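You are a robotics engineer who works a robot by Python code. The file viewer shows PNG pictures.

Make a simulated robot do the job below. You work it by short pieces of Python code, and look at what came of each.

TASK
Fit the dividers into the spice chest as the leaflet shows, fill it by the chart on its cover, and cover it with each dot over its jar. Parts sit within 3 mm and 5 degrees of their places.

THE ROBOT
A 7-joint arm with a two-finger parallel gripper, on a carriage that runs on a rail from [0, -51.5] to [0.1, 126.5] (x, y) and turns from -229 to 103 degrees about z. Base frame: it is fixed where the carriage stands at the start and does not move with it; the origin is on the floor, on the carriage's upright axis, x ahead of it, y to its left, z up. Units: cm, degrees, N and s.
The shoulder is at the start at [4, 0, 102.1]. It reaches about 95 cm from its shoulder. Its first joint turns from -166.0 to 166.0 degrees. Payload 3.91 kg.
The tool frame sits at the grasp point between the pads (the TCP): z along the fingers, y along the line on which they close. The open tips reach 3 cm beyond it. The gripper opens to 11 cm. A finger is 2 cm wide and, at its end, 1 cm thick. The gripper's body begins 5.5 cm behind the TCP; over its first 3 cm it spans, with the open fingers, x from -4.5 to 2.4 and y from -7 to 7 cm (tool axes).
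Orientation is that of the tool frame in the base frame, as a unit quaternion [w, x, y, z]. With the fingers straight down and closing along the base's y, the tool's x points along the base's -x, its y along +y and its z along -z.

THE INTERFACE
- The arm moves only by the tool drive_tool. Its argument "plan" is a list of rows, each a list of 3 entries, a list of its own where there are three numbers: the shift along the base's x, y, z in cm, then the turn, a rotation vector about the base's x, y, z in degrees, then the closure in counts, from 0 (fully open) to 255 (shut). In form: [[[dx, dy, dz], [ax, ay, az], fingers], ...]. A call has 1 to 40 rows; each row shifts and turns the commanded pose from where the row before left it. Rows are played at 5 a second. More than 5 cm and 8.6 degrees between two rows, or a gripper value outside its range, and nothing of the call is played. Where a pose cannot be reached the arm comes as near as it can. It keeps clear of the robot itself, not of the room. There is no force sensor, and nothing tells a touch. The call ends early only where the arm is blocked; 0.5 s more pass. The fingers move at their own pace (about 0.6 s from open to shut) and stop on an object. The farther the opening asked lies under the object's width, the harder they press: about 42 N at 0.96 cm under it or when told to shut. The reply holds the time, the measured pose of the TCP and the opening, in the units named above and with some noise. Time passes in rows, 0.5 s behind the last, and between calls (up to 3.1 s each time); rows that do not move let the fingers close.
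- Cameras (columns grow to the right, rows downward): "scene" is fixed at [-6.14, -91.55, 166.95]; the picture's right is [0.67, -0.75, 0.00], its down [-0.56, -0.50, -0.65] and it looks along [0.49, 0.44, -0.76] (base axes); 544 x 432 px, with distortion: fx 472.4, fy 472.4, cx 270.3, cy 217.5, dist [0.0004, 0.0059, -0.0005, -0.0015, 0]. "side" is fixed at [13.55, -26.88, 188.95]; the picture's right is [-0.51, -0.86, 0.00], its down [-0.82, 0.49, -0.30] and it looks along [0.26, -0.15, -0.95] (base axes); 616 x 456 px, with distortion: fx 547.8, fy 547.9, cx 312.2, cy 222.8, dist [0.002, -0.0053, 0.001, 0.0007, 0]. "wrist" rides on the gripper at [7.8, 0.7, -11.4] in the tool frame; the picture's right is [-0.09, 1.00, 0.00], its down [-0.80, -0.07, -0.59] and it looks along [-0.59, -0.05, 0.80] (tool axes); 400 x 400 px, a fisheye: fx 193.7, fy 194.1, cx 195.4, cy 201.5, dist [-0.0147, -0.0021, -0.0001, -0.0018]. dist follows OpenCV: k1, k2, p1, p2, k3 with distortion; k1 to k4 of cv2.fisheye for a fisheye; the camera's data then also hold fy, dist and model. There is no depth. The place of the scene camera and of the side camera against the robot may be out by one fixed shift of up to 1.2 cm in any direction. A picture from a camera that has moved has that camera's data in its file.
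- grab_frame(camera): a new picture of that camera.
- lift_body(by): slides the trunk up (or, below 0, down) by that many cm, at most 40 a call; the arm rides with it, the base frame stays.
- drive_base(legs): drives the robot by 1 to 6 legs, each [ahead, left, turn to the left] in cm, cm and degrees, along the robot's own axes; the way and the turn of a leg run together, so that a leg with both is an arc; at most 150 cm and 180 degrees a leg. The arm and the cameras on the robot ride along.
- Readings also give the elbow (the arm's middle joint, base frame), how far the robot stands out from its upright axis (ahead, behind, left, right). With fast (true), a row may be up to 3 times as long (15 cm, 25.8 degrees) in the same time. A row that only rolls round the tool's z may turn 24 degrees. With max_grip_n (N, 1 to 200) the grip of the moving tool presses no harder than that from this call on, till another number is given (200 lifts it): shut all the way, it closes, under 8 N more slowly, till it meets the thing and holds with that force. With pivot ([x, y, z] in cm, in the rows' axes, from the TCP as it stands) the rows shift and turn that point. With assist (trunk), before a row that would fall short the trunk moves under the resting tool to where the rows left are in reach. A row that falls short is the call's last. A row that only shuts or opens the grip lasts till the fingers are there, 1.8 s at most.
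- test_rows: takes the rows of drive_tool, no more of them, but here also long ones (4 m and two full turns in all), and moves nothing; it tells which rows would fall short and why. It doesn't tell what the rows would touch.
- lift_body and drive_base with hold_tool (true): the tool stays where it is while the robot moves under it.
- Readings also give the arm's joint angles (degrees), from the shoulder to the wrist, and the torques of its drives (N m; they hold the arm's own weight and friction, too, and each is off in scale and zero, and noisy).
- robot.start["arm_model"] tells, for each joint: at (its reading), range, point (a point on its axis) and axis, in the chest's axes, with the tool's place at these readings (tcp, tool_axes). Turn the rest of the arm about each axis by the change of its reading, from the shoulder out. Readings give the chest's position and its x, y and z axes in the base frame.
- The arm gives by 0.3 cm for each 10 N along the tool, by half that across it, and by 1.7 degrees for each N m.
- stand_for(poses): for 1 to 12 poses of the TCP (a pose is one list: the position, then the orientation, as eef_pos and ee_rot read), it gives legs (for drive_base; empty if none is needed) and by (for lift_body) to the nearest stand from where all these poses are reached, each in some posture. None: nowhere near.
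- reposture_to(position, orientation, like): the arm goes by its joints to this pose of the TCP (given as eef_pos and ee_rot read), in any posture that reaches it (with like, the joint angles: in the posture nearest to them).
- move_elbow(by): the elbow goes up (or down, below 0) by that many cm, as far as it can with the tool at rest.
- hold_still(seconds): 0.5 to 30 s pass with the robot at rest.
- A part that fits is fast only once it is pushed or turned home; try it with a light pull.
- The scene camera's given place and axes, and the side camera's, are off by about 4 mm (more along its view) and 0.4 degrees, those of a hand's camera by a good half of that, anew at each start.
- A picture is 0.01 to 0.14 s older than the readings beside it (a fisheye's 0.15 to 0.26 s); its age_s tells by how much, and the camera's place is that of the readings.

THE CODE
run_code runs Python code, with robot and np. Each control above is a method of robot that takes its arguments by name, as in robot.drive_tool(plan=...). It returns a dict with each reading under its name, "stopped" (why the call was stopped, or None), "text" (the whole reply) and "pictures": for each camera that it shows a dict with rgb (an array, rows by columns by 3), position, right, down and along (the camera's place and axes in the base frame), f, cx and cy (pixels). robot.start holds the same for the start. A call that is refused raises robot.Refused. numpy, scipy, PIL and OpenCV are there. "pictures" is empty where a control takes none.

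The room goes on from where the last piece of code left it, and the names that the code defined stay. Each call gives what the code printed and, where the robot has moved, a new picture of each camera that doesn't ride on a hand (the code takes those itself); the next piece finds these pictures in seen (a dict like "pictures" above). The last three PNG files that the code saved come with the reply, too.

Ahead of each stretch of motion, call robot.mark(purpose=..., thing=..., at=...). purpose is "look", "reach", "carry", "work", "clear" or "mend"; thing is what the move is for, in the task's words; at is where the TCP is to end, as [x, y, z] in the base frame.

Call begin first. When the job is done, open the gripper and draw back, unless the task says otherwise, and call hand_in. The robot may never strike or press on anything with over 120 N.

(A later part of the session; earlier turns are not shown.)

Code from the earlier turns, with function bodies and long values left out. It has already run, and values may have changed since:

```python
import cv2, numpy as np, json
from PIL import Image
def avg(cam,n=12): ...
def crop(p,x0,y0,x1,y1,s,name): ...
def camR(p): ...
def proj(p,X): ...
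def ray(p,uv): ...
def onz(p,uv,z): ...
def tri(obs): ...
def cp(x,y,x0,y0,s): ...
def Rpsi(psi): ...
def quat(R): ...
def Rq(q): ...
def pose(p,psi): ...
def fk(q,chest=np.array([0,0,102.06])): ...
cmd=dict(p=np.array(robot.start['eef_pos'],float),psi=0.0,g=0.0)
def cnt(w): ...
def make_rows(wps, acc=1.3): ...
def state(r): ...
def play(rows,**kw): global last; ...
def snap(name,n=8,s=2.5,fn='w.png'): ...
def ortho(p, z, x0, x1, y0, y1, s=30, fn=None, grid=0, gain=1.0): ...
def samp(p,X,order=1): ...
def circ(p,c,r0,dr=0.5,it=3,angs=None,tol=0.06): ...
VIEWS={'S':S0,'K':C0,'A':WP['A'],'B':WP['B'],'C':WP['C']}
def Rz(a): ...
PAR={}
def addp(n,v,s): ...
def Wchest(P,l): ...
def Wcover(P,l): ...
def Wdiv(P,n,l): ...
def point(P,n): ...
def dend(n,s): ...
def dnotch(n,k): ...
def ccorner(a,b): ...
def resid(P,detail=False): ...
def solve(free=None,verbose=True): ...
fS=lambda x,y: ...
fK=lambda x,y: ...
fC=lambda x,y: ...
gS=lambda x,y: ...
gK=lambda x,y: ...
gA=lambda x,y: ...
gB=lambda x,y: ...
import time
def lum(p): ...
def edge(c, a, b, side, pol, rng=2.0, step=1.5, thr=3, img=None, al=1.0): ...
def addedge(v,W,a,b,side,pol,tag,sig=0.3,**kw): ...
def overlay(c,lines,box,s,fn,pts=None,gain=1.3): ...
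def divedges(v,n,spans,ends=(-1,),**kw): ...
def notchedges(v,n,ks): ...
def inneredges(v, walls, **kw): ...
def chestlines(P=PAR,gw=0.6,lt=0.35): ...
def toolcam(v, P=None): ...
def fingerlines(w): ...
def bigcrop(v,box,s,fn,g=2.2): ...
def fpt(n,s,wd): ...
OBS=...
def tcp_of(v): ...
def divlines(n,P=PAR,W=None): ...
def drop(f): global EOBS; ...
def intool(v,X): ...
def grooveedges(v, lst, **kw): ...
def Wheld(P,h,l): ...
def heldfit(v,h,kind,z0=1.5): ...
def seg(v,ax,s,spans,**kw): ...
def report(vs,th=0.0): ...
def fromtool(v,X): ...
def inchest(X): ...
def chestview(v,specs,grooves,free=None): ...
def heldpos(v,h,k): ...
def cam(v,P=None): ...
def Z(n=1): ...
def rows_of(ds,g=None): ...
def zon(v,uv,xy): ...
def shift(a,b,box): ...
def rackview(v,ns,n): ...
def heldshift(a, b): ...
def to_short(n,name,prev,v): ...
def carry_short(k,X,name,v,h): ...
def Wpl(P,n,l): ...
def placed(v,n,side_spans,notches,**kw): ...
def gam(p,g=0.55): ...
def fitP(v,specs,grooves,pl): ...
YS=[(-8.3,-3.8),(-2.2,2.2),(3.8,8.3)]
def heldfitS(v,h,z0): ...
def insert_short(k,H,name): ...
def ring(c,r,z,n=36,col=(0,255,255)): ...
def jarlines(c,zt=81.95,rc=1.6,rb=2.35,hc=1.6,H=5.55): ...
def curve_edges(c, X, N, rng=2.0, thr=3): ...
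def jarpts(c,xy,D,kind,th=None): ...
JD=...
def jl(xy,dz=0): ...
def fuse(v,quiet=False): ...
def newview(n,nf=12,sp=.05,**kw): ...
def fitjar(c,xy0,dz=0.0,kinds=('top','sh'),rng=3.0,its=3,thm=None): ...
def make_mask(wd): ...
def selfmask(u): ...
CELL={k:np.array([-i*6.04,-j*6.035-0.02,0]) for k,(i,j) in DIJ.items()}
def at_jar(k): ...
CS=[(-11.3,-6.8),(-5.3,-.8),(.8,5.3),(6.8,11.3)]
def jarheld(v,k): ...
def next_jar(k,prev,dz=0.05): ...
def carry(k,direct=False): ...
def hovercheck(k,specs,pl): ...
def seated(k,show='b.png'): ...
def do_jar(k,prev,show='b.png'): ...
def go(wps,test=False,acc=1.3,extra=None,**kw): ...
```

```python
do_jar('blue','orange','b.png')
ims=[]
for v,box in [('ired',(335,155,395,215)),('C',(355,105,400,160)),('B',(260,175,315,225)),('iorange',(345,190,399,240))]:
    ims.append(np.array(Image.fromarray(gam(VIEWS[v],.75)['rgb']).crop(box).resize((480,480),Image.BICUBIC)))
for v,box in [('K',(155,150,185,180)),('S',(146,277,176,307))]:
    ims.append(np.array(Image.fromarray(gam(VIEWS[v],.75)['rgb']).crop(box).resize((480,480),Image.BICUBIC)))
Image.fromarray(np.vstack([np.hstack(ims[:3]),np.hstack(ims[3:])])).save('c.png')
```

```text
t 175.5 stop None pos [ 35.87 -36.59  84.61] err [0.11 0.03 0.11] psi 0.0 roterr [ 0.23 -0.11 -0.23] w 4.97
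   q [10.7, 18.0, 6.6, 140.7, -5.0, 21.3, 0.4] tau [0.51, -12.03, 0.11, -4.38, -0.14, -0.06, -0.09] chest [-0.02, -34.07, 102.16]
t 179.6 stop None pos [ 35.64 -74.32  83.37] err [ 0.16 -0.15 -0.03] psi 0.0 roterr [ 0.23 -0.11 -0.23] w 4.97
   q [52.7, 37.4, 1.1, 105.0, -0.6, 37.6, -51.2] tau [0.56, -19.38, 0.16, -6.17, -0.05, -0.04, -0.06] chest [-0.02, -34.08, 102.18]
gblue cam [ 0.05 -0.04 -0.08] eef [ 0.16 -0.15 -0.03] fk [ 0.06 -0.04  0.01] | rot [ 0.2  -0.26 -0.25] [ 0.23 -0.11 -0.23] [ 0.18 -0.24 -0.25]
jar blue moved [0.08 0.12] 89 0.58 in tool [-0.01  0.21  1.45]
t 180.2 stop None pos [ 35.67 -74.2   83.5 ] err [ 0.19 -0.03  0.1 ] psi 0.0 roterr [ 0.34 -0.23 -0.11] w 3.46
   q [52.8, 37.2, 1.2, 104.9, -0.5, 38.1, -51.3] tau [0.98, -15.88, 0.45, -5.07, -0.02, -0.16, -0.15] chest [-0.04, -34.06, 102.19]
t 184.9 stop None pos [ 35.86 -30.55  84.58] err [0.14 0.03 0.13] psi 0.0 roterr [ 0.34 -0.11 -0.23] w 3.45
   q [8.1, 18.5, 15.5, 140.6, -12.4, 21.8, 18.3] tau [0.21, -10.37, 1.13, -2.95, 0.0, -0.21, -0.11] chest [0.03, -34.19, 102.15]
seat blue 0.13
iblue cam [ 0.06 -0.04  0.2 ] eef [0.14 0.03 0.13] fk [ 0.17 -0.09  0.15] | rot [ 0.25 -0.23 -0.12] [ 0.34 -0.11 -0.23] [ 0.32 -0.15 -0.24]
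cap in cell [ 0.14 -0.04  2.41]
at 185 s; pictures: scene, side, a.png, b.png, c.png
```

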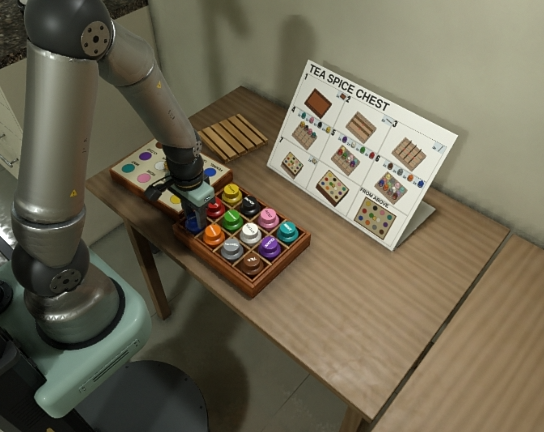

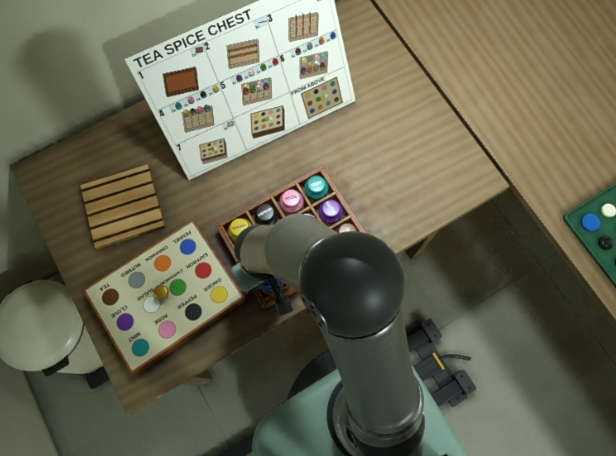

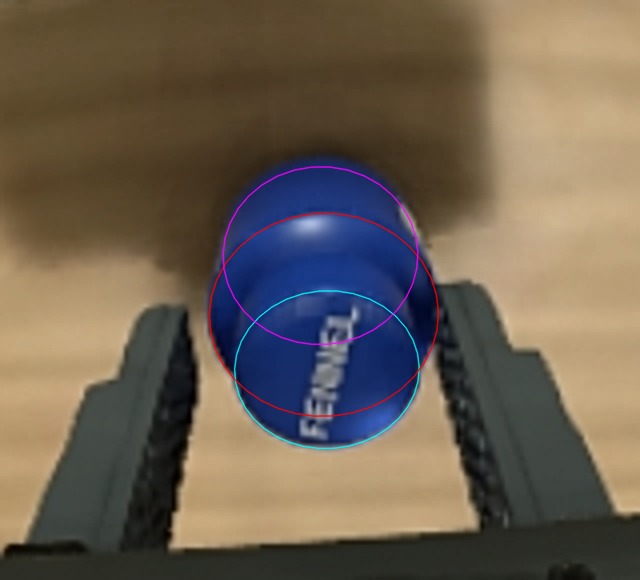

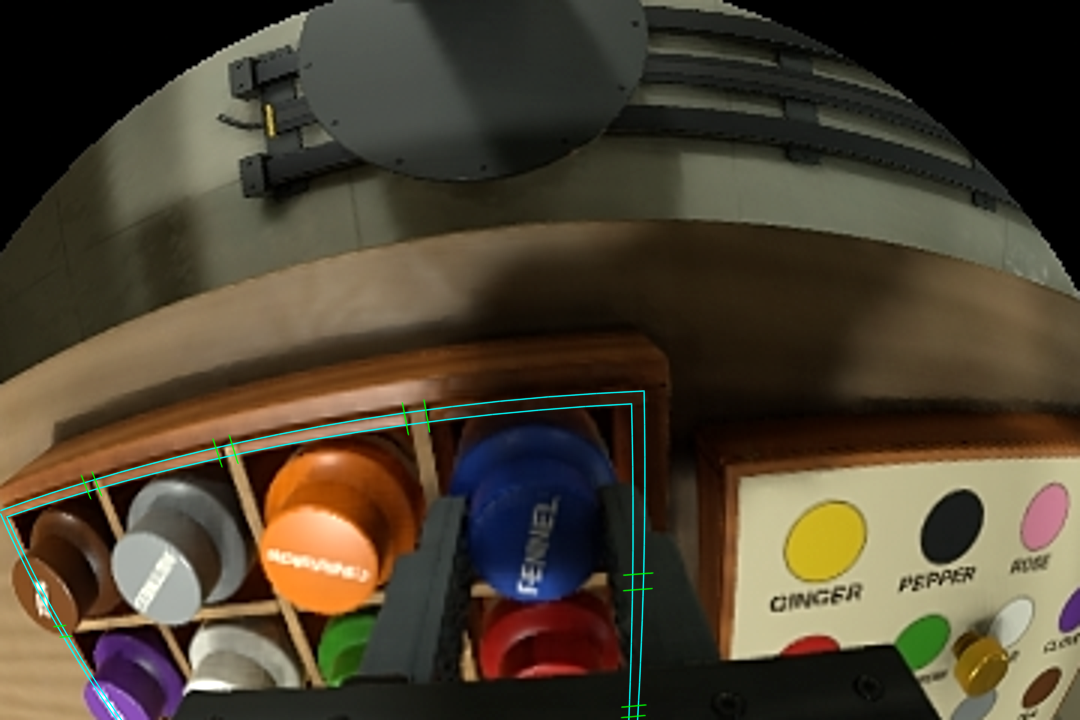

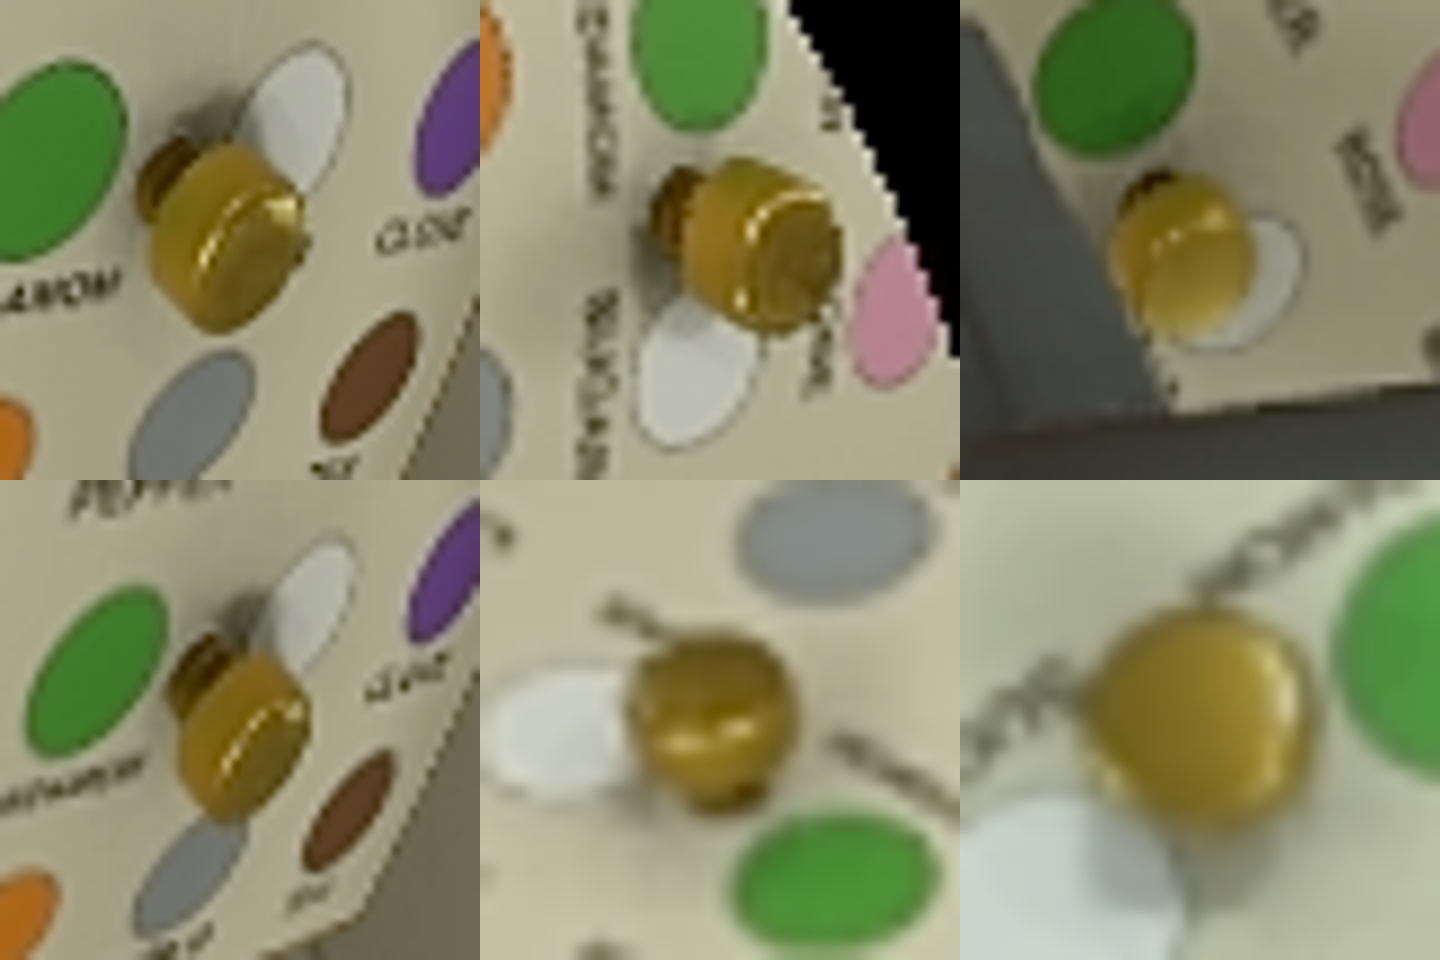

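```python
def dotview(v,ks,free=None,rmin=0.8):
    global OBS
    OBS=[o for o in OBS if not(o[0]==v and isinstance(o[1],str) and o[1].startswith('dot_'))]
    c=cam(v)
    for k in ks:
        cc,r,f,E=circ(c,point(PAR,'dot_'+k),1.68,0.5,tol=0.1); print(v,k,(cc-point(PAR,'dot_'+k))[:2],round(r,2),round(f,2))
        if f>rmin: OBS.append((v,'dot_'+k,proj(c,cc)[0],0.25))
dotview('iyellow',['yellow','red','blue','green','orange']); dotview('ired',['yellow','red','black','green']); dotview('iblue',['yellow','black','pink'])
for v in ['iyellow','ired','iblue']: solve(['c'+v],verbose=False); print(v,PAR['c'+v])
cv=PAR['cover']; kc=cv[:2]
def knobl(r=1.4,z0=1.4,z1=3.0): return ring(kc,r,cv[2]+z0,col=(255,0,0))+ring(kc,r,cv[2]+z1)+ring(kc,0.8,cv[2],col=(0,255,0))
ims=[]
for v,box in [('ired',(335,155,395,215)),('C',(355,105,405,155)),('B',(260,175,310,225)),('iblue',(300,195,355,250)),('K',(155,150,185,180)),('S',(146,277,176,307))]:
    overlay(gam(cam(v),.75),knobl(),box,480/(box[2]-box[0]),'t.png',gain=1); ims.append(np.array(Image.open('t.png').resize((480,480))))
import os; os.remove('t.png')
Image.fromarray(np.vstack([np.hstack(ims[:3]),np.hstack(ims[3:])])).save('c.png')
def boxl(W,hx,hy,z0,z1,col=(0,255,255)):
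    c=[(hx,hy),(hx,-hy),(-hx,-hy),(-hx,hy)]; L=[]
    for i in range(4):
        a,b=c[i],c[(i+1)%4]; L+=[(W([*a,z1]),W([*b,z1]),col),(W([*a,z0]),W([*b,z0]),(255,0,255)),(W([*a,z0]),W([*a,z1]),col)]
    return L
WC=lambda l:Wcover(PAR,l); WH=lambda l:Wchest(PAR,l)
overlay(gam(cam('iyellow'),.6),boxl(WC,9.9,12.9,-3.9,0)+boxl(WH,9.9,12.9,-5,-.4),(200,0,380,230),5,'a.png',gain=1)
overlay(gam(cam('K'),.7),boxl(WC,9.9,12.9,-3.9,0)+boxl(WH,9.9,12.9,-5,-.4),(100,120,320,305),6,'b.png',gain=1)
```

```text
iyellow yellow [ 0.01 -0.18] 1.7 0.96
iyellow red [-0.09 -0.19] 1.69 1.0
iyellow blue [-0.17 -0.2 ] 1.68 1.0
iyellow green [-0.08 -0.27] 1.7 1.0
iyellow orange [-0.16 -0.28] 1.7 1.0
ired yellow [-0.07 -0.05] 1.72 0.96
ired red [-0.16 -0.08] 1.68 1.0
ired black [-0.07 -0.13] 1.68 1.0
ired green [-0.15 -0.14] 1.7 1.0
iblue yellow [-0.08 -0.06] 1.73 0.99
iblue black [-0.06 -0.1 ] 1.68 1.0
iblue pink [-0.02 -0.13] 1.76 0.92
chi2/n 0.07787459062690173
iyellow [ 0.06  0.09 -0.1  -0.04  0.08  0.06]
chi2/n 0.07210700187889944
ired [ 0.    0.08 -0.04 -0.05  0.03  0.04]
chi2/n 0.07038982224650117
iblue [ 0.02  0.04 -0.03 -0.02  0.04 -0.  ]
at 185 s; pictures: c.png, a.png, b.png
```

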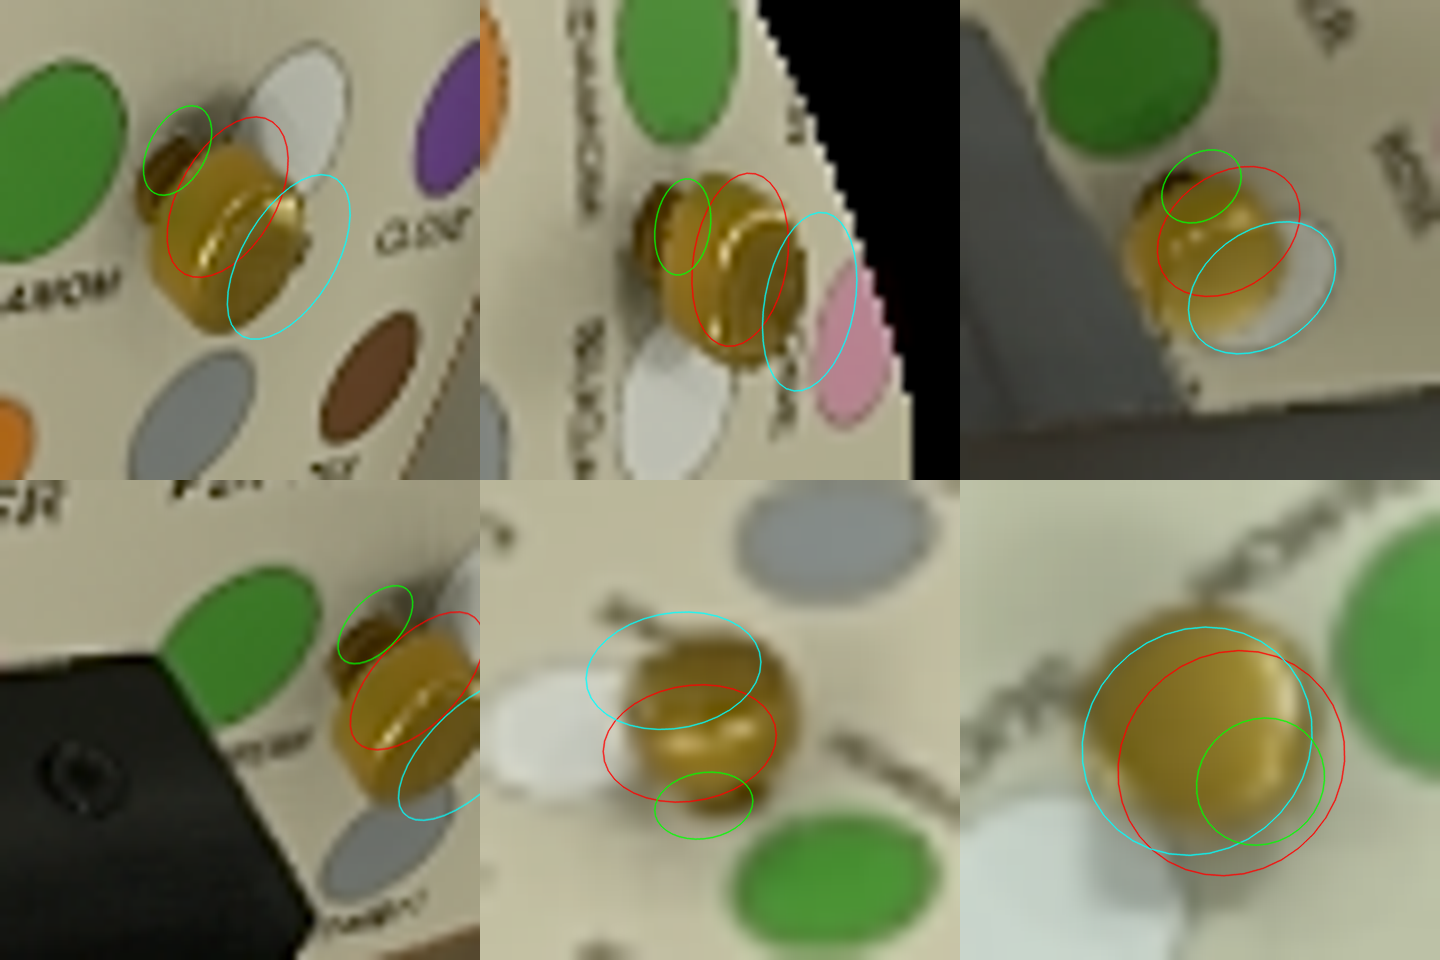

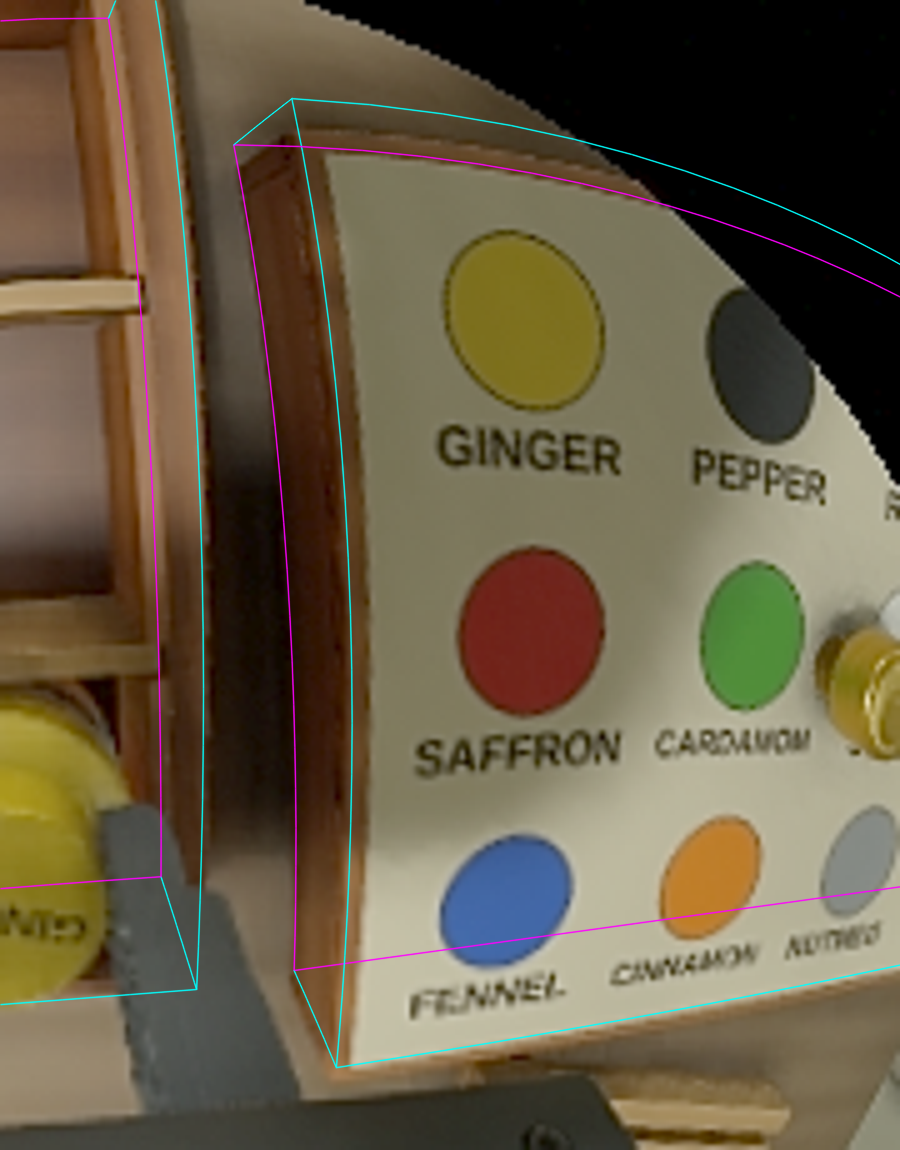

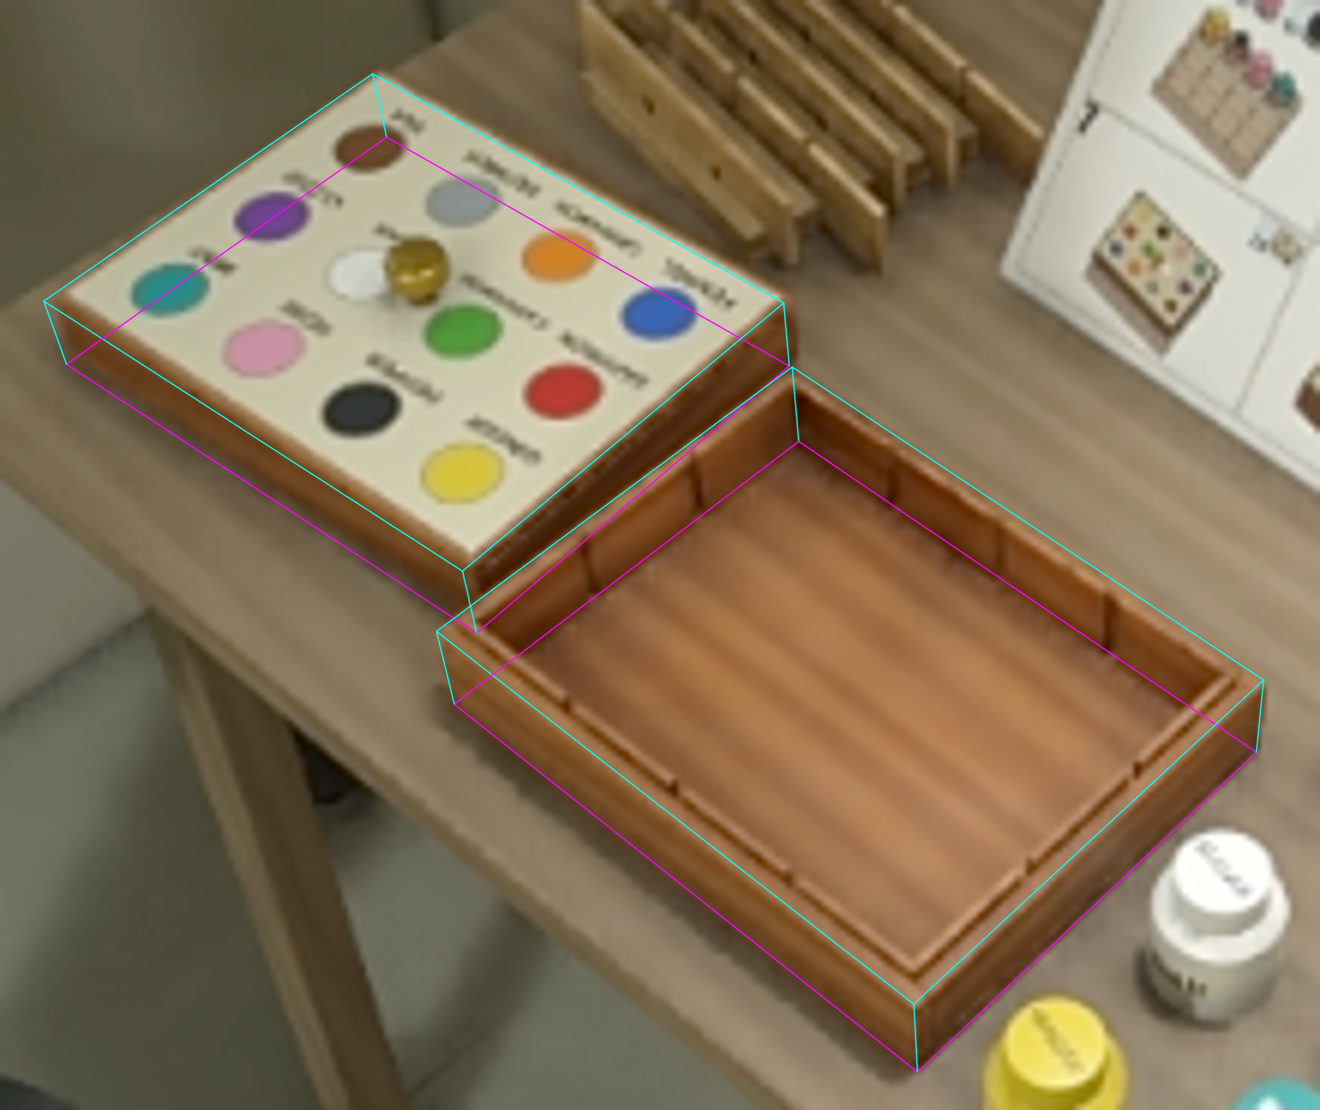

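```python
addp('coff',[0.45,0],[.3,.2]); addp('paper',[9.4,12.4],.4); addp('cout',[9.9,12.9],.3); addp('hout',[9.9,12.9,-.4],.3)
def Wlid(P,l): return Wcover(P,np.asarray(l,float)+np.r_[P['coff'],0])
def rectedges(v,W,par,walls,pol,tag,z=lambda P:0,**kw):
    for ax,s,spans in walls:
        for a,b in spans:
            if ax=='x': addedge(v,W,lambda P,s=s,a=a:[s*P[par][0],a,z(P)],lambda P,s=s,b=b:[s*P[par][0],b,z(P)],[s,0,0],pol,tag+ax+str(s),**kw)
            else: addedge(v,W,lambda P,s=s,a=a:[a,s*P[par][1],z(P)],lambda P,s=s,b=b:[b,s*P[par][1],z(P)],[0,s,0],pol,tag+ax+str(s),**kw)
FX=[(-11.5,-6),(-6,0),(0,6),(6,11.5)]; FY=[(-8.5,-3),(-3,3),(3,8.5)]; ALLW=[('x',1,FX),('x',-1,FX),('y',1,FY),('y',-1,FY)]
for v in ['iyellow','ired']:
    seg(v,'y',1,YS[:1] if v=='ired' else YS[:2],rng=2,thr=2)
seg('ired','x',-1,[(-5.3,-.8),(.8,5.3),(6.8,11.3)],rng=2,thr=2)
placed('iyellow','P2',[(1,CS[1:]),(-1,CS[1:])],[],rng=2); placed('ired','P2',[(1,[(-11.3,-7),(-5.3,-1)])],[],rng=1.5)
for it in range(2):
    drop(lambda e:e[4].startswith('paper')); kw=dict(rng=3 if it==0 else 1.5)
    rectedges('S',Wlid,'paper',ALLW,-1,'paper',**kw); rectedges('K',Wlid,'paper',ALLW,-1,'paper',**kw)
    rectedges('B',Wlid,'paper',[('x',-1,FX[:3]),('y',-1,FY[:1]),('x',1,FX[:1])],-1,'paper',**kw)
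    rectedges('C',Wlid,'paper',[('x',1,FX),('y',1,FY[1:])],-1,'paper',**kw)
    rectedges('iyellow',Wlid,'paper',[('x',-1,[(-11.5,-7)]),('y',-1,FY),('x',1,FX[:2])],-1,'paper',**kw)
    rectedges('ired',Wlid,'paper',[('x',-1,FX[:2]),('y',-1,FY[:2])],-1,'paper',**kw)
    rectedges('iblue',Wlid,'paper',[('x',-1,FX[:3]),('y',-1,FY[:1])],-1,'paper',**kw)
    solve(['coff','paper'])
t0=time.time(); solve(['coff','paper','cover','chest','mount','pitch','inner','cS','cK','cA','cB','cC','cE','cF2','cP','cX','ciyellow','cired','ciblue','lagA','lagB','lagC','lagE','chpink','chteal','pz'],verbose=False); print(time.time()-t0)
for k in ['coff','paper','cover','chest','mount','pitch','inner','ciyellow','cired']: print(k,PAR[k].round(3).tolist())
report(['S','K','B','C','iyellow','ired','iblue'],0.35)
kc=Wlid(PAR,[0,0,0])[:2]; cv=PAR['cover']; print(kc)
ims=[]
for v,box in [('ired',(335,155,395,215)),('C',(355,105,405,155)),('B',(260,175,310,225)),('iblue',(300,195,355,250)),('K',(155,150,185,180)),('S',(146,277,176,307))]:
    overlay(gam(cam(v),.75),knobl(1.45,1.2,2.6),box,480/(box[2]-box[0]),'t.png',gain=1); ims.append(np.array(Image.open('t.png').resize((480,480))))
os.remove('t.png'); Image.fromarray(np.vstack([np.hstack(ims[:3]),np.hstack(ims[3:])])).save('c.png')
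WC=lambda l:Wlid(PAR,l)
overlay(gam(cam('iyellow'),.6),boxl(WC,9.9,12.9,-3.9,0)+boxl(WH,9.9,12.9,-5,-.4),(200,0,380,230),5,'a.png',gain=1)
overlay(gam(cam('ired'),.6),boxl(WC,9.9,12.9,-3.9,0)+boxl(WH,9.9,12.9,-5,-.4)+chestlines(),(170,30,330,130),9,'b.png',gain=1)
```

```text
coff [0.589, 0.002] +- [0.0, 0.01]
paper [9.519, 12.532] +- [0.0, 0.01]
chi2/n 0.09550729515091096
coff [0.589, 0.002] +- [0.0, 0.01]
paper [9.519, 12.532] +- [0.0, 0.01]
chi2/n 0.09558507342951564
chi2/n 0.07449764990556369
29.618980884552002
coff [0.583, -0.009]
paper [9.532, 12.545]
cover [43.869, -10.977, 79.662, 4.144]
chest [41.764, -39.62, 80.758, 0.004]
mount [-0.247, -0.196, 0.309, -0.311, -0.173, 0.042]
pitch [6.033]
inner [8.844, 11.829]
ciyellow [0.02, 0.102, -0.158, -0.03, 0.046, 0.055]
cired [-0.064, 0.091, -0.142, -0.04, -0.022, -0.002]
[('C', 'L2notch', 0.41), ('B', 'gry1 -0.5 1', -0.39)]
[ 44.45 -10.94]
at 185 s; pictures: c.png, a.png, b.png
```

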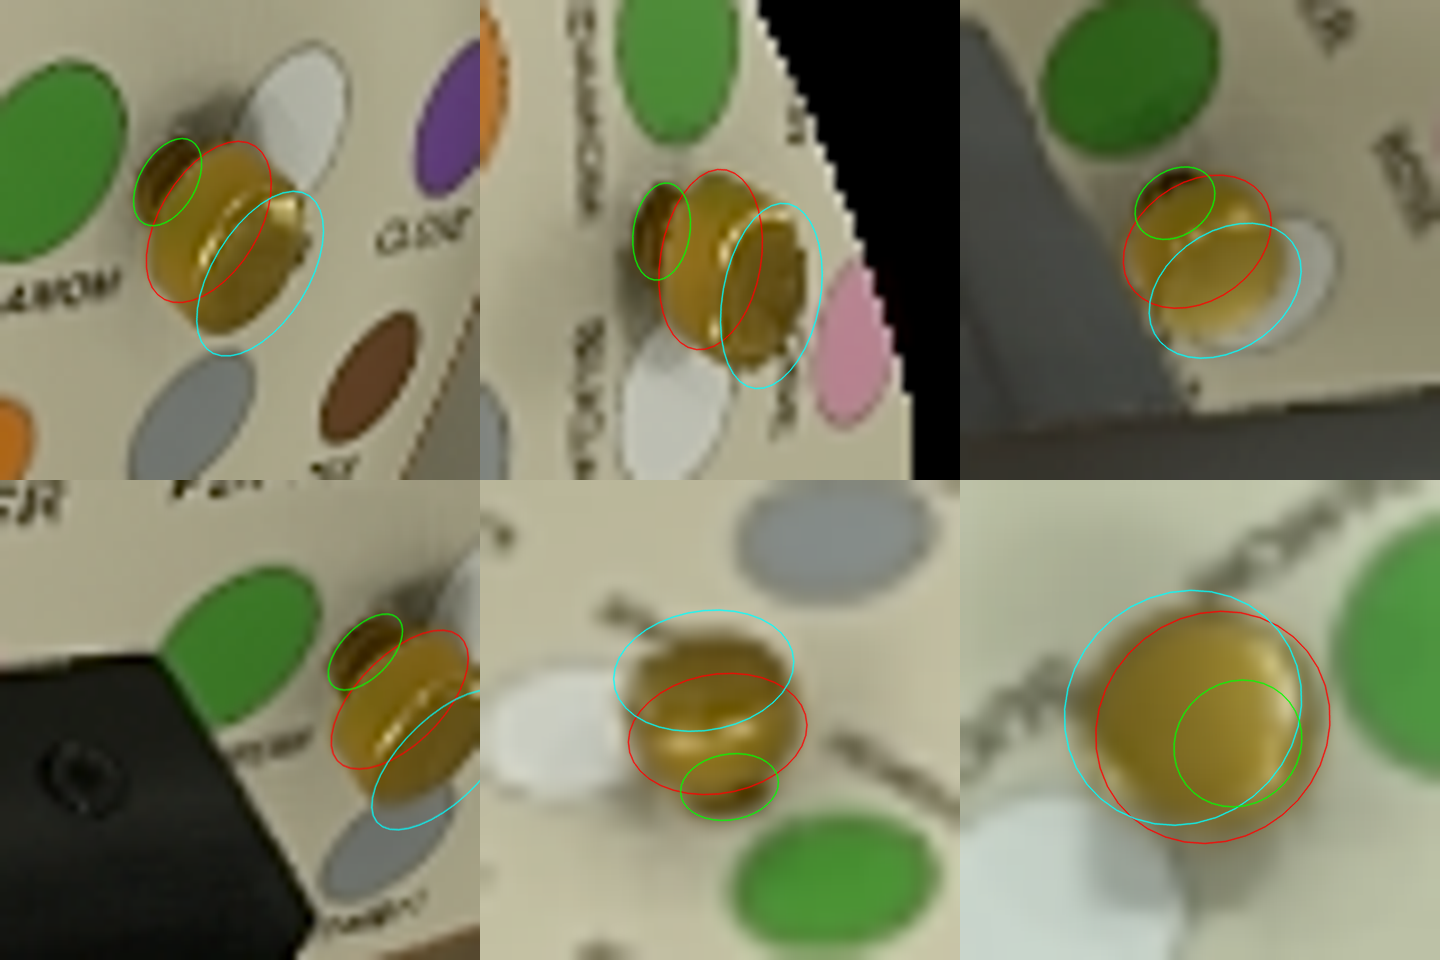

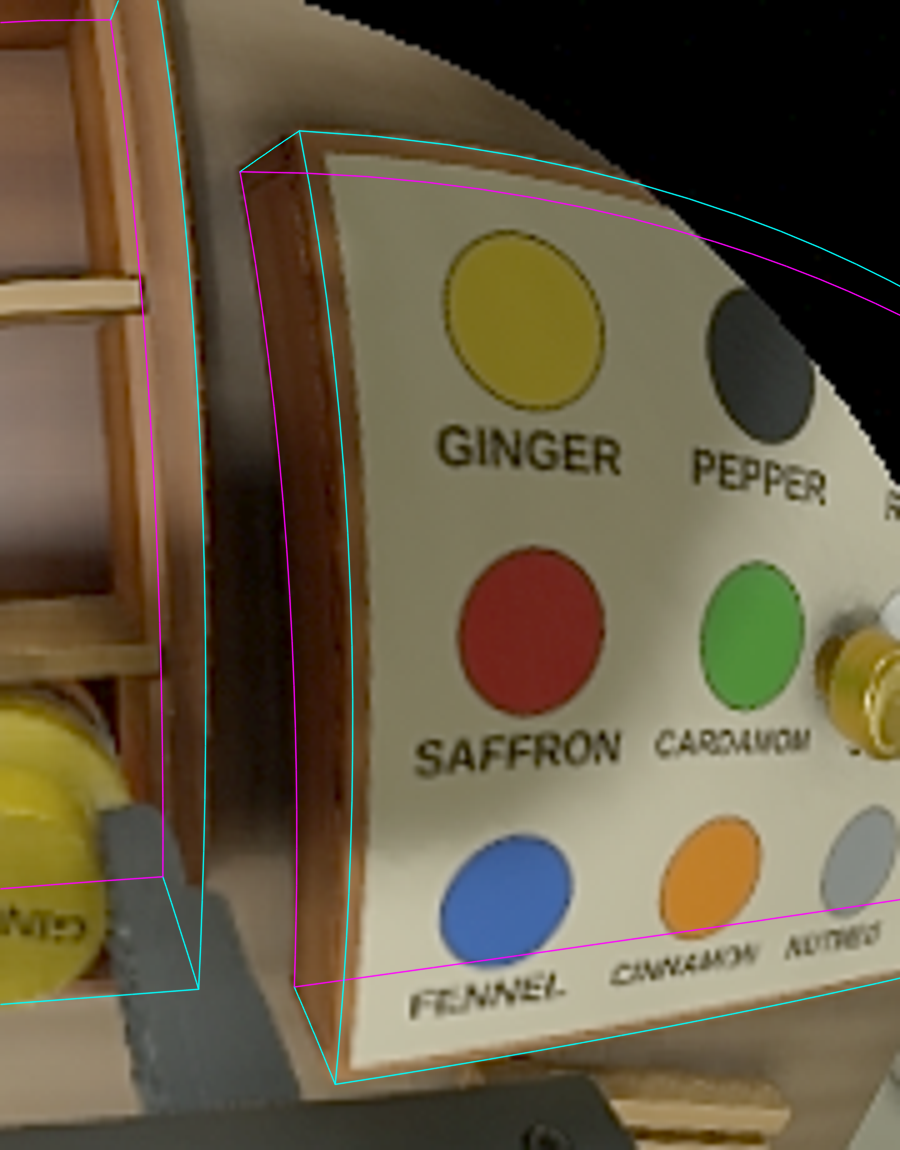

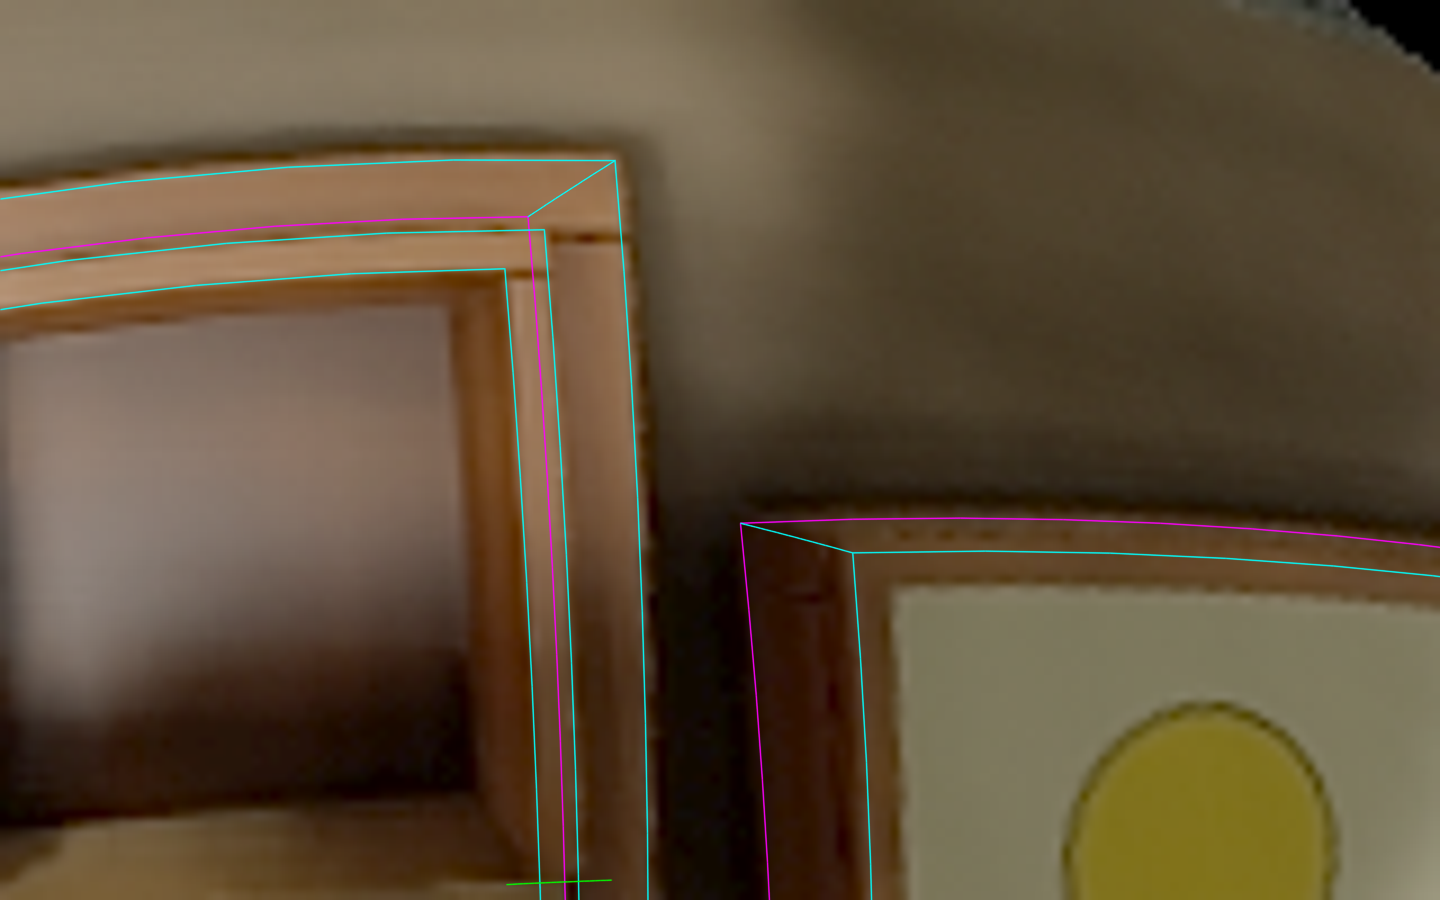

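```python
robot.mark(purpose='clear',thing='fennel jar',at=[cmd['p'][0],cmd['p'][1],87])
play(rows_of([[0,0,.05]],int(cnt(4.9))))
tg=np.array([44.45-0.05,-10.94-0.0,83.1]); s=cmd['p'].copy(); psig=PAR['cover'][3]-90
robot.mark(purpose='reach',thing='cover',at=tg.tolist())
go([dict(p=[s[0],s[1],88.6],r=2.0),dict(p=[tg[0],tg[1],87.3],psi=psig+0.0,w=4.4,r=2.2),dict(p=tg,v=1.8)],extra=Z(2))
newview('k0',nf=16)
K2=avg('scene',16); S2=avg('side',16)
overlay(gam(cam('k0'),.7),boxl(WC,9.95,12.95,-3.9,0)[::3]+knobl(1.4,1.15,2.4),(0,0,400,240),3,'a.png',gain=1)
def jl2(xy,dz): return ring(xy,JD['rc'],JD['zt']+dz)
overlay(dict(cam('K'),rgb=K2['rgb']),sum([jl2(Wchest(PAR,CELL[k])[:2],1.02) for k in CELL],[]),(165,170,320,300),8,'b.png',gain=1.1)
overlay(dict(cam('S'),rgb=S2['rgb']),sum([jl2(Wchest(PAR,CELL[k])[:2],1.02) for k in CELL],[]),(205,155,385,320),6,'c.png',gain=1.0)
for k in CELL:
    xy0=Wchest(PAR,CELL[k])[:2]; o=[]
    for v,im in (('K',K2),('S',S2)):
        xy,n,f=fitjar(dict(cam(v),rgb=im['rgb']),xy0,dz=1.02,kinds=('top',),rng=1.5); o+=[(xy-xy0).round(2),round(f,2)]
    print(k,*o)
```

```text
t 185.5 stop None pos [ 35.87 -30.64  84.43] err [ 0.15 -0.06 -0.07] psi 0.0 roterr [ 0.    0.11 -0.23] w 4.94
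   q [7.6, 18.8, 15.1, 140.4, -12.9, 22.1, 18.9] tau [0.28, -12.18, 0.3, -3.97, -0.11, -0.06, -0.03] chest [0.03, -34.18, 102.12]
t 189.6 stop None pos [ 44.44 -10.92  83.04] err [ 0.04  0.02 -0.06] psi -85.86 roterr [-0.08  0.08 -0.01] w 4.98
   q [-29.2, 33.4, 0.7, 113.9, -0.8, 32.9, 116.2] tau [0.84, -17.94, 0.05, -5.09, -0.1, -0.18, -0.11] chest [0.03, -34.18, 102.12]
k0 cam [ 0.11 -0.01 -0.09] eef [ 0.04  0.02 -0.06] fk [ 0.15 -0.17 -0.03] | rot [0.   0.19 0.04] [-0.08  0.08 -0.01] [-0.14  0.15  0.02]
teal [-0.06 -0.03] 0.89 [ 0.04 -0.08] 0.98
pink [ 0.01 -0.04] 0.92 [ 0.09 -0.09] 0.97
black [ 0.03 -0.05] 0.89 [0.14 0.01] 0.71
yellow [0.   0.07] 1.0 [0.03 0.01] 0.93
purple [-0.    0.16] 0.76 [0.   0.06] 1.0
white [-0.03  0.03] 1.0 [ 0.02 -0.07] 0.88
green [ 0.04 -0.05] 0.89 [ 0.09 -0.12] 1.0
red [0.08 0.09] 0.88 [ 0.11 -0.02] 0.88
brown [ 0.04 -0.08] 0.74 [ 0.06 -0.19] 1.0
grey [-0.03  0.02] 0.84 [ 0.07 -0.08] 1.0
orange [ 0.05 -0.03] 0.84 [ 0.13 -0.1 ] 1.0
blue [ 0.15 -0.07] 0.66 [ 0.09 -0.12] 0.97
at 190 s; pictures: scene, side, a.png, b.png, c.png
```

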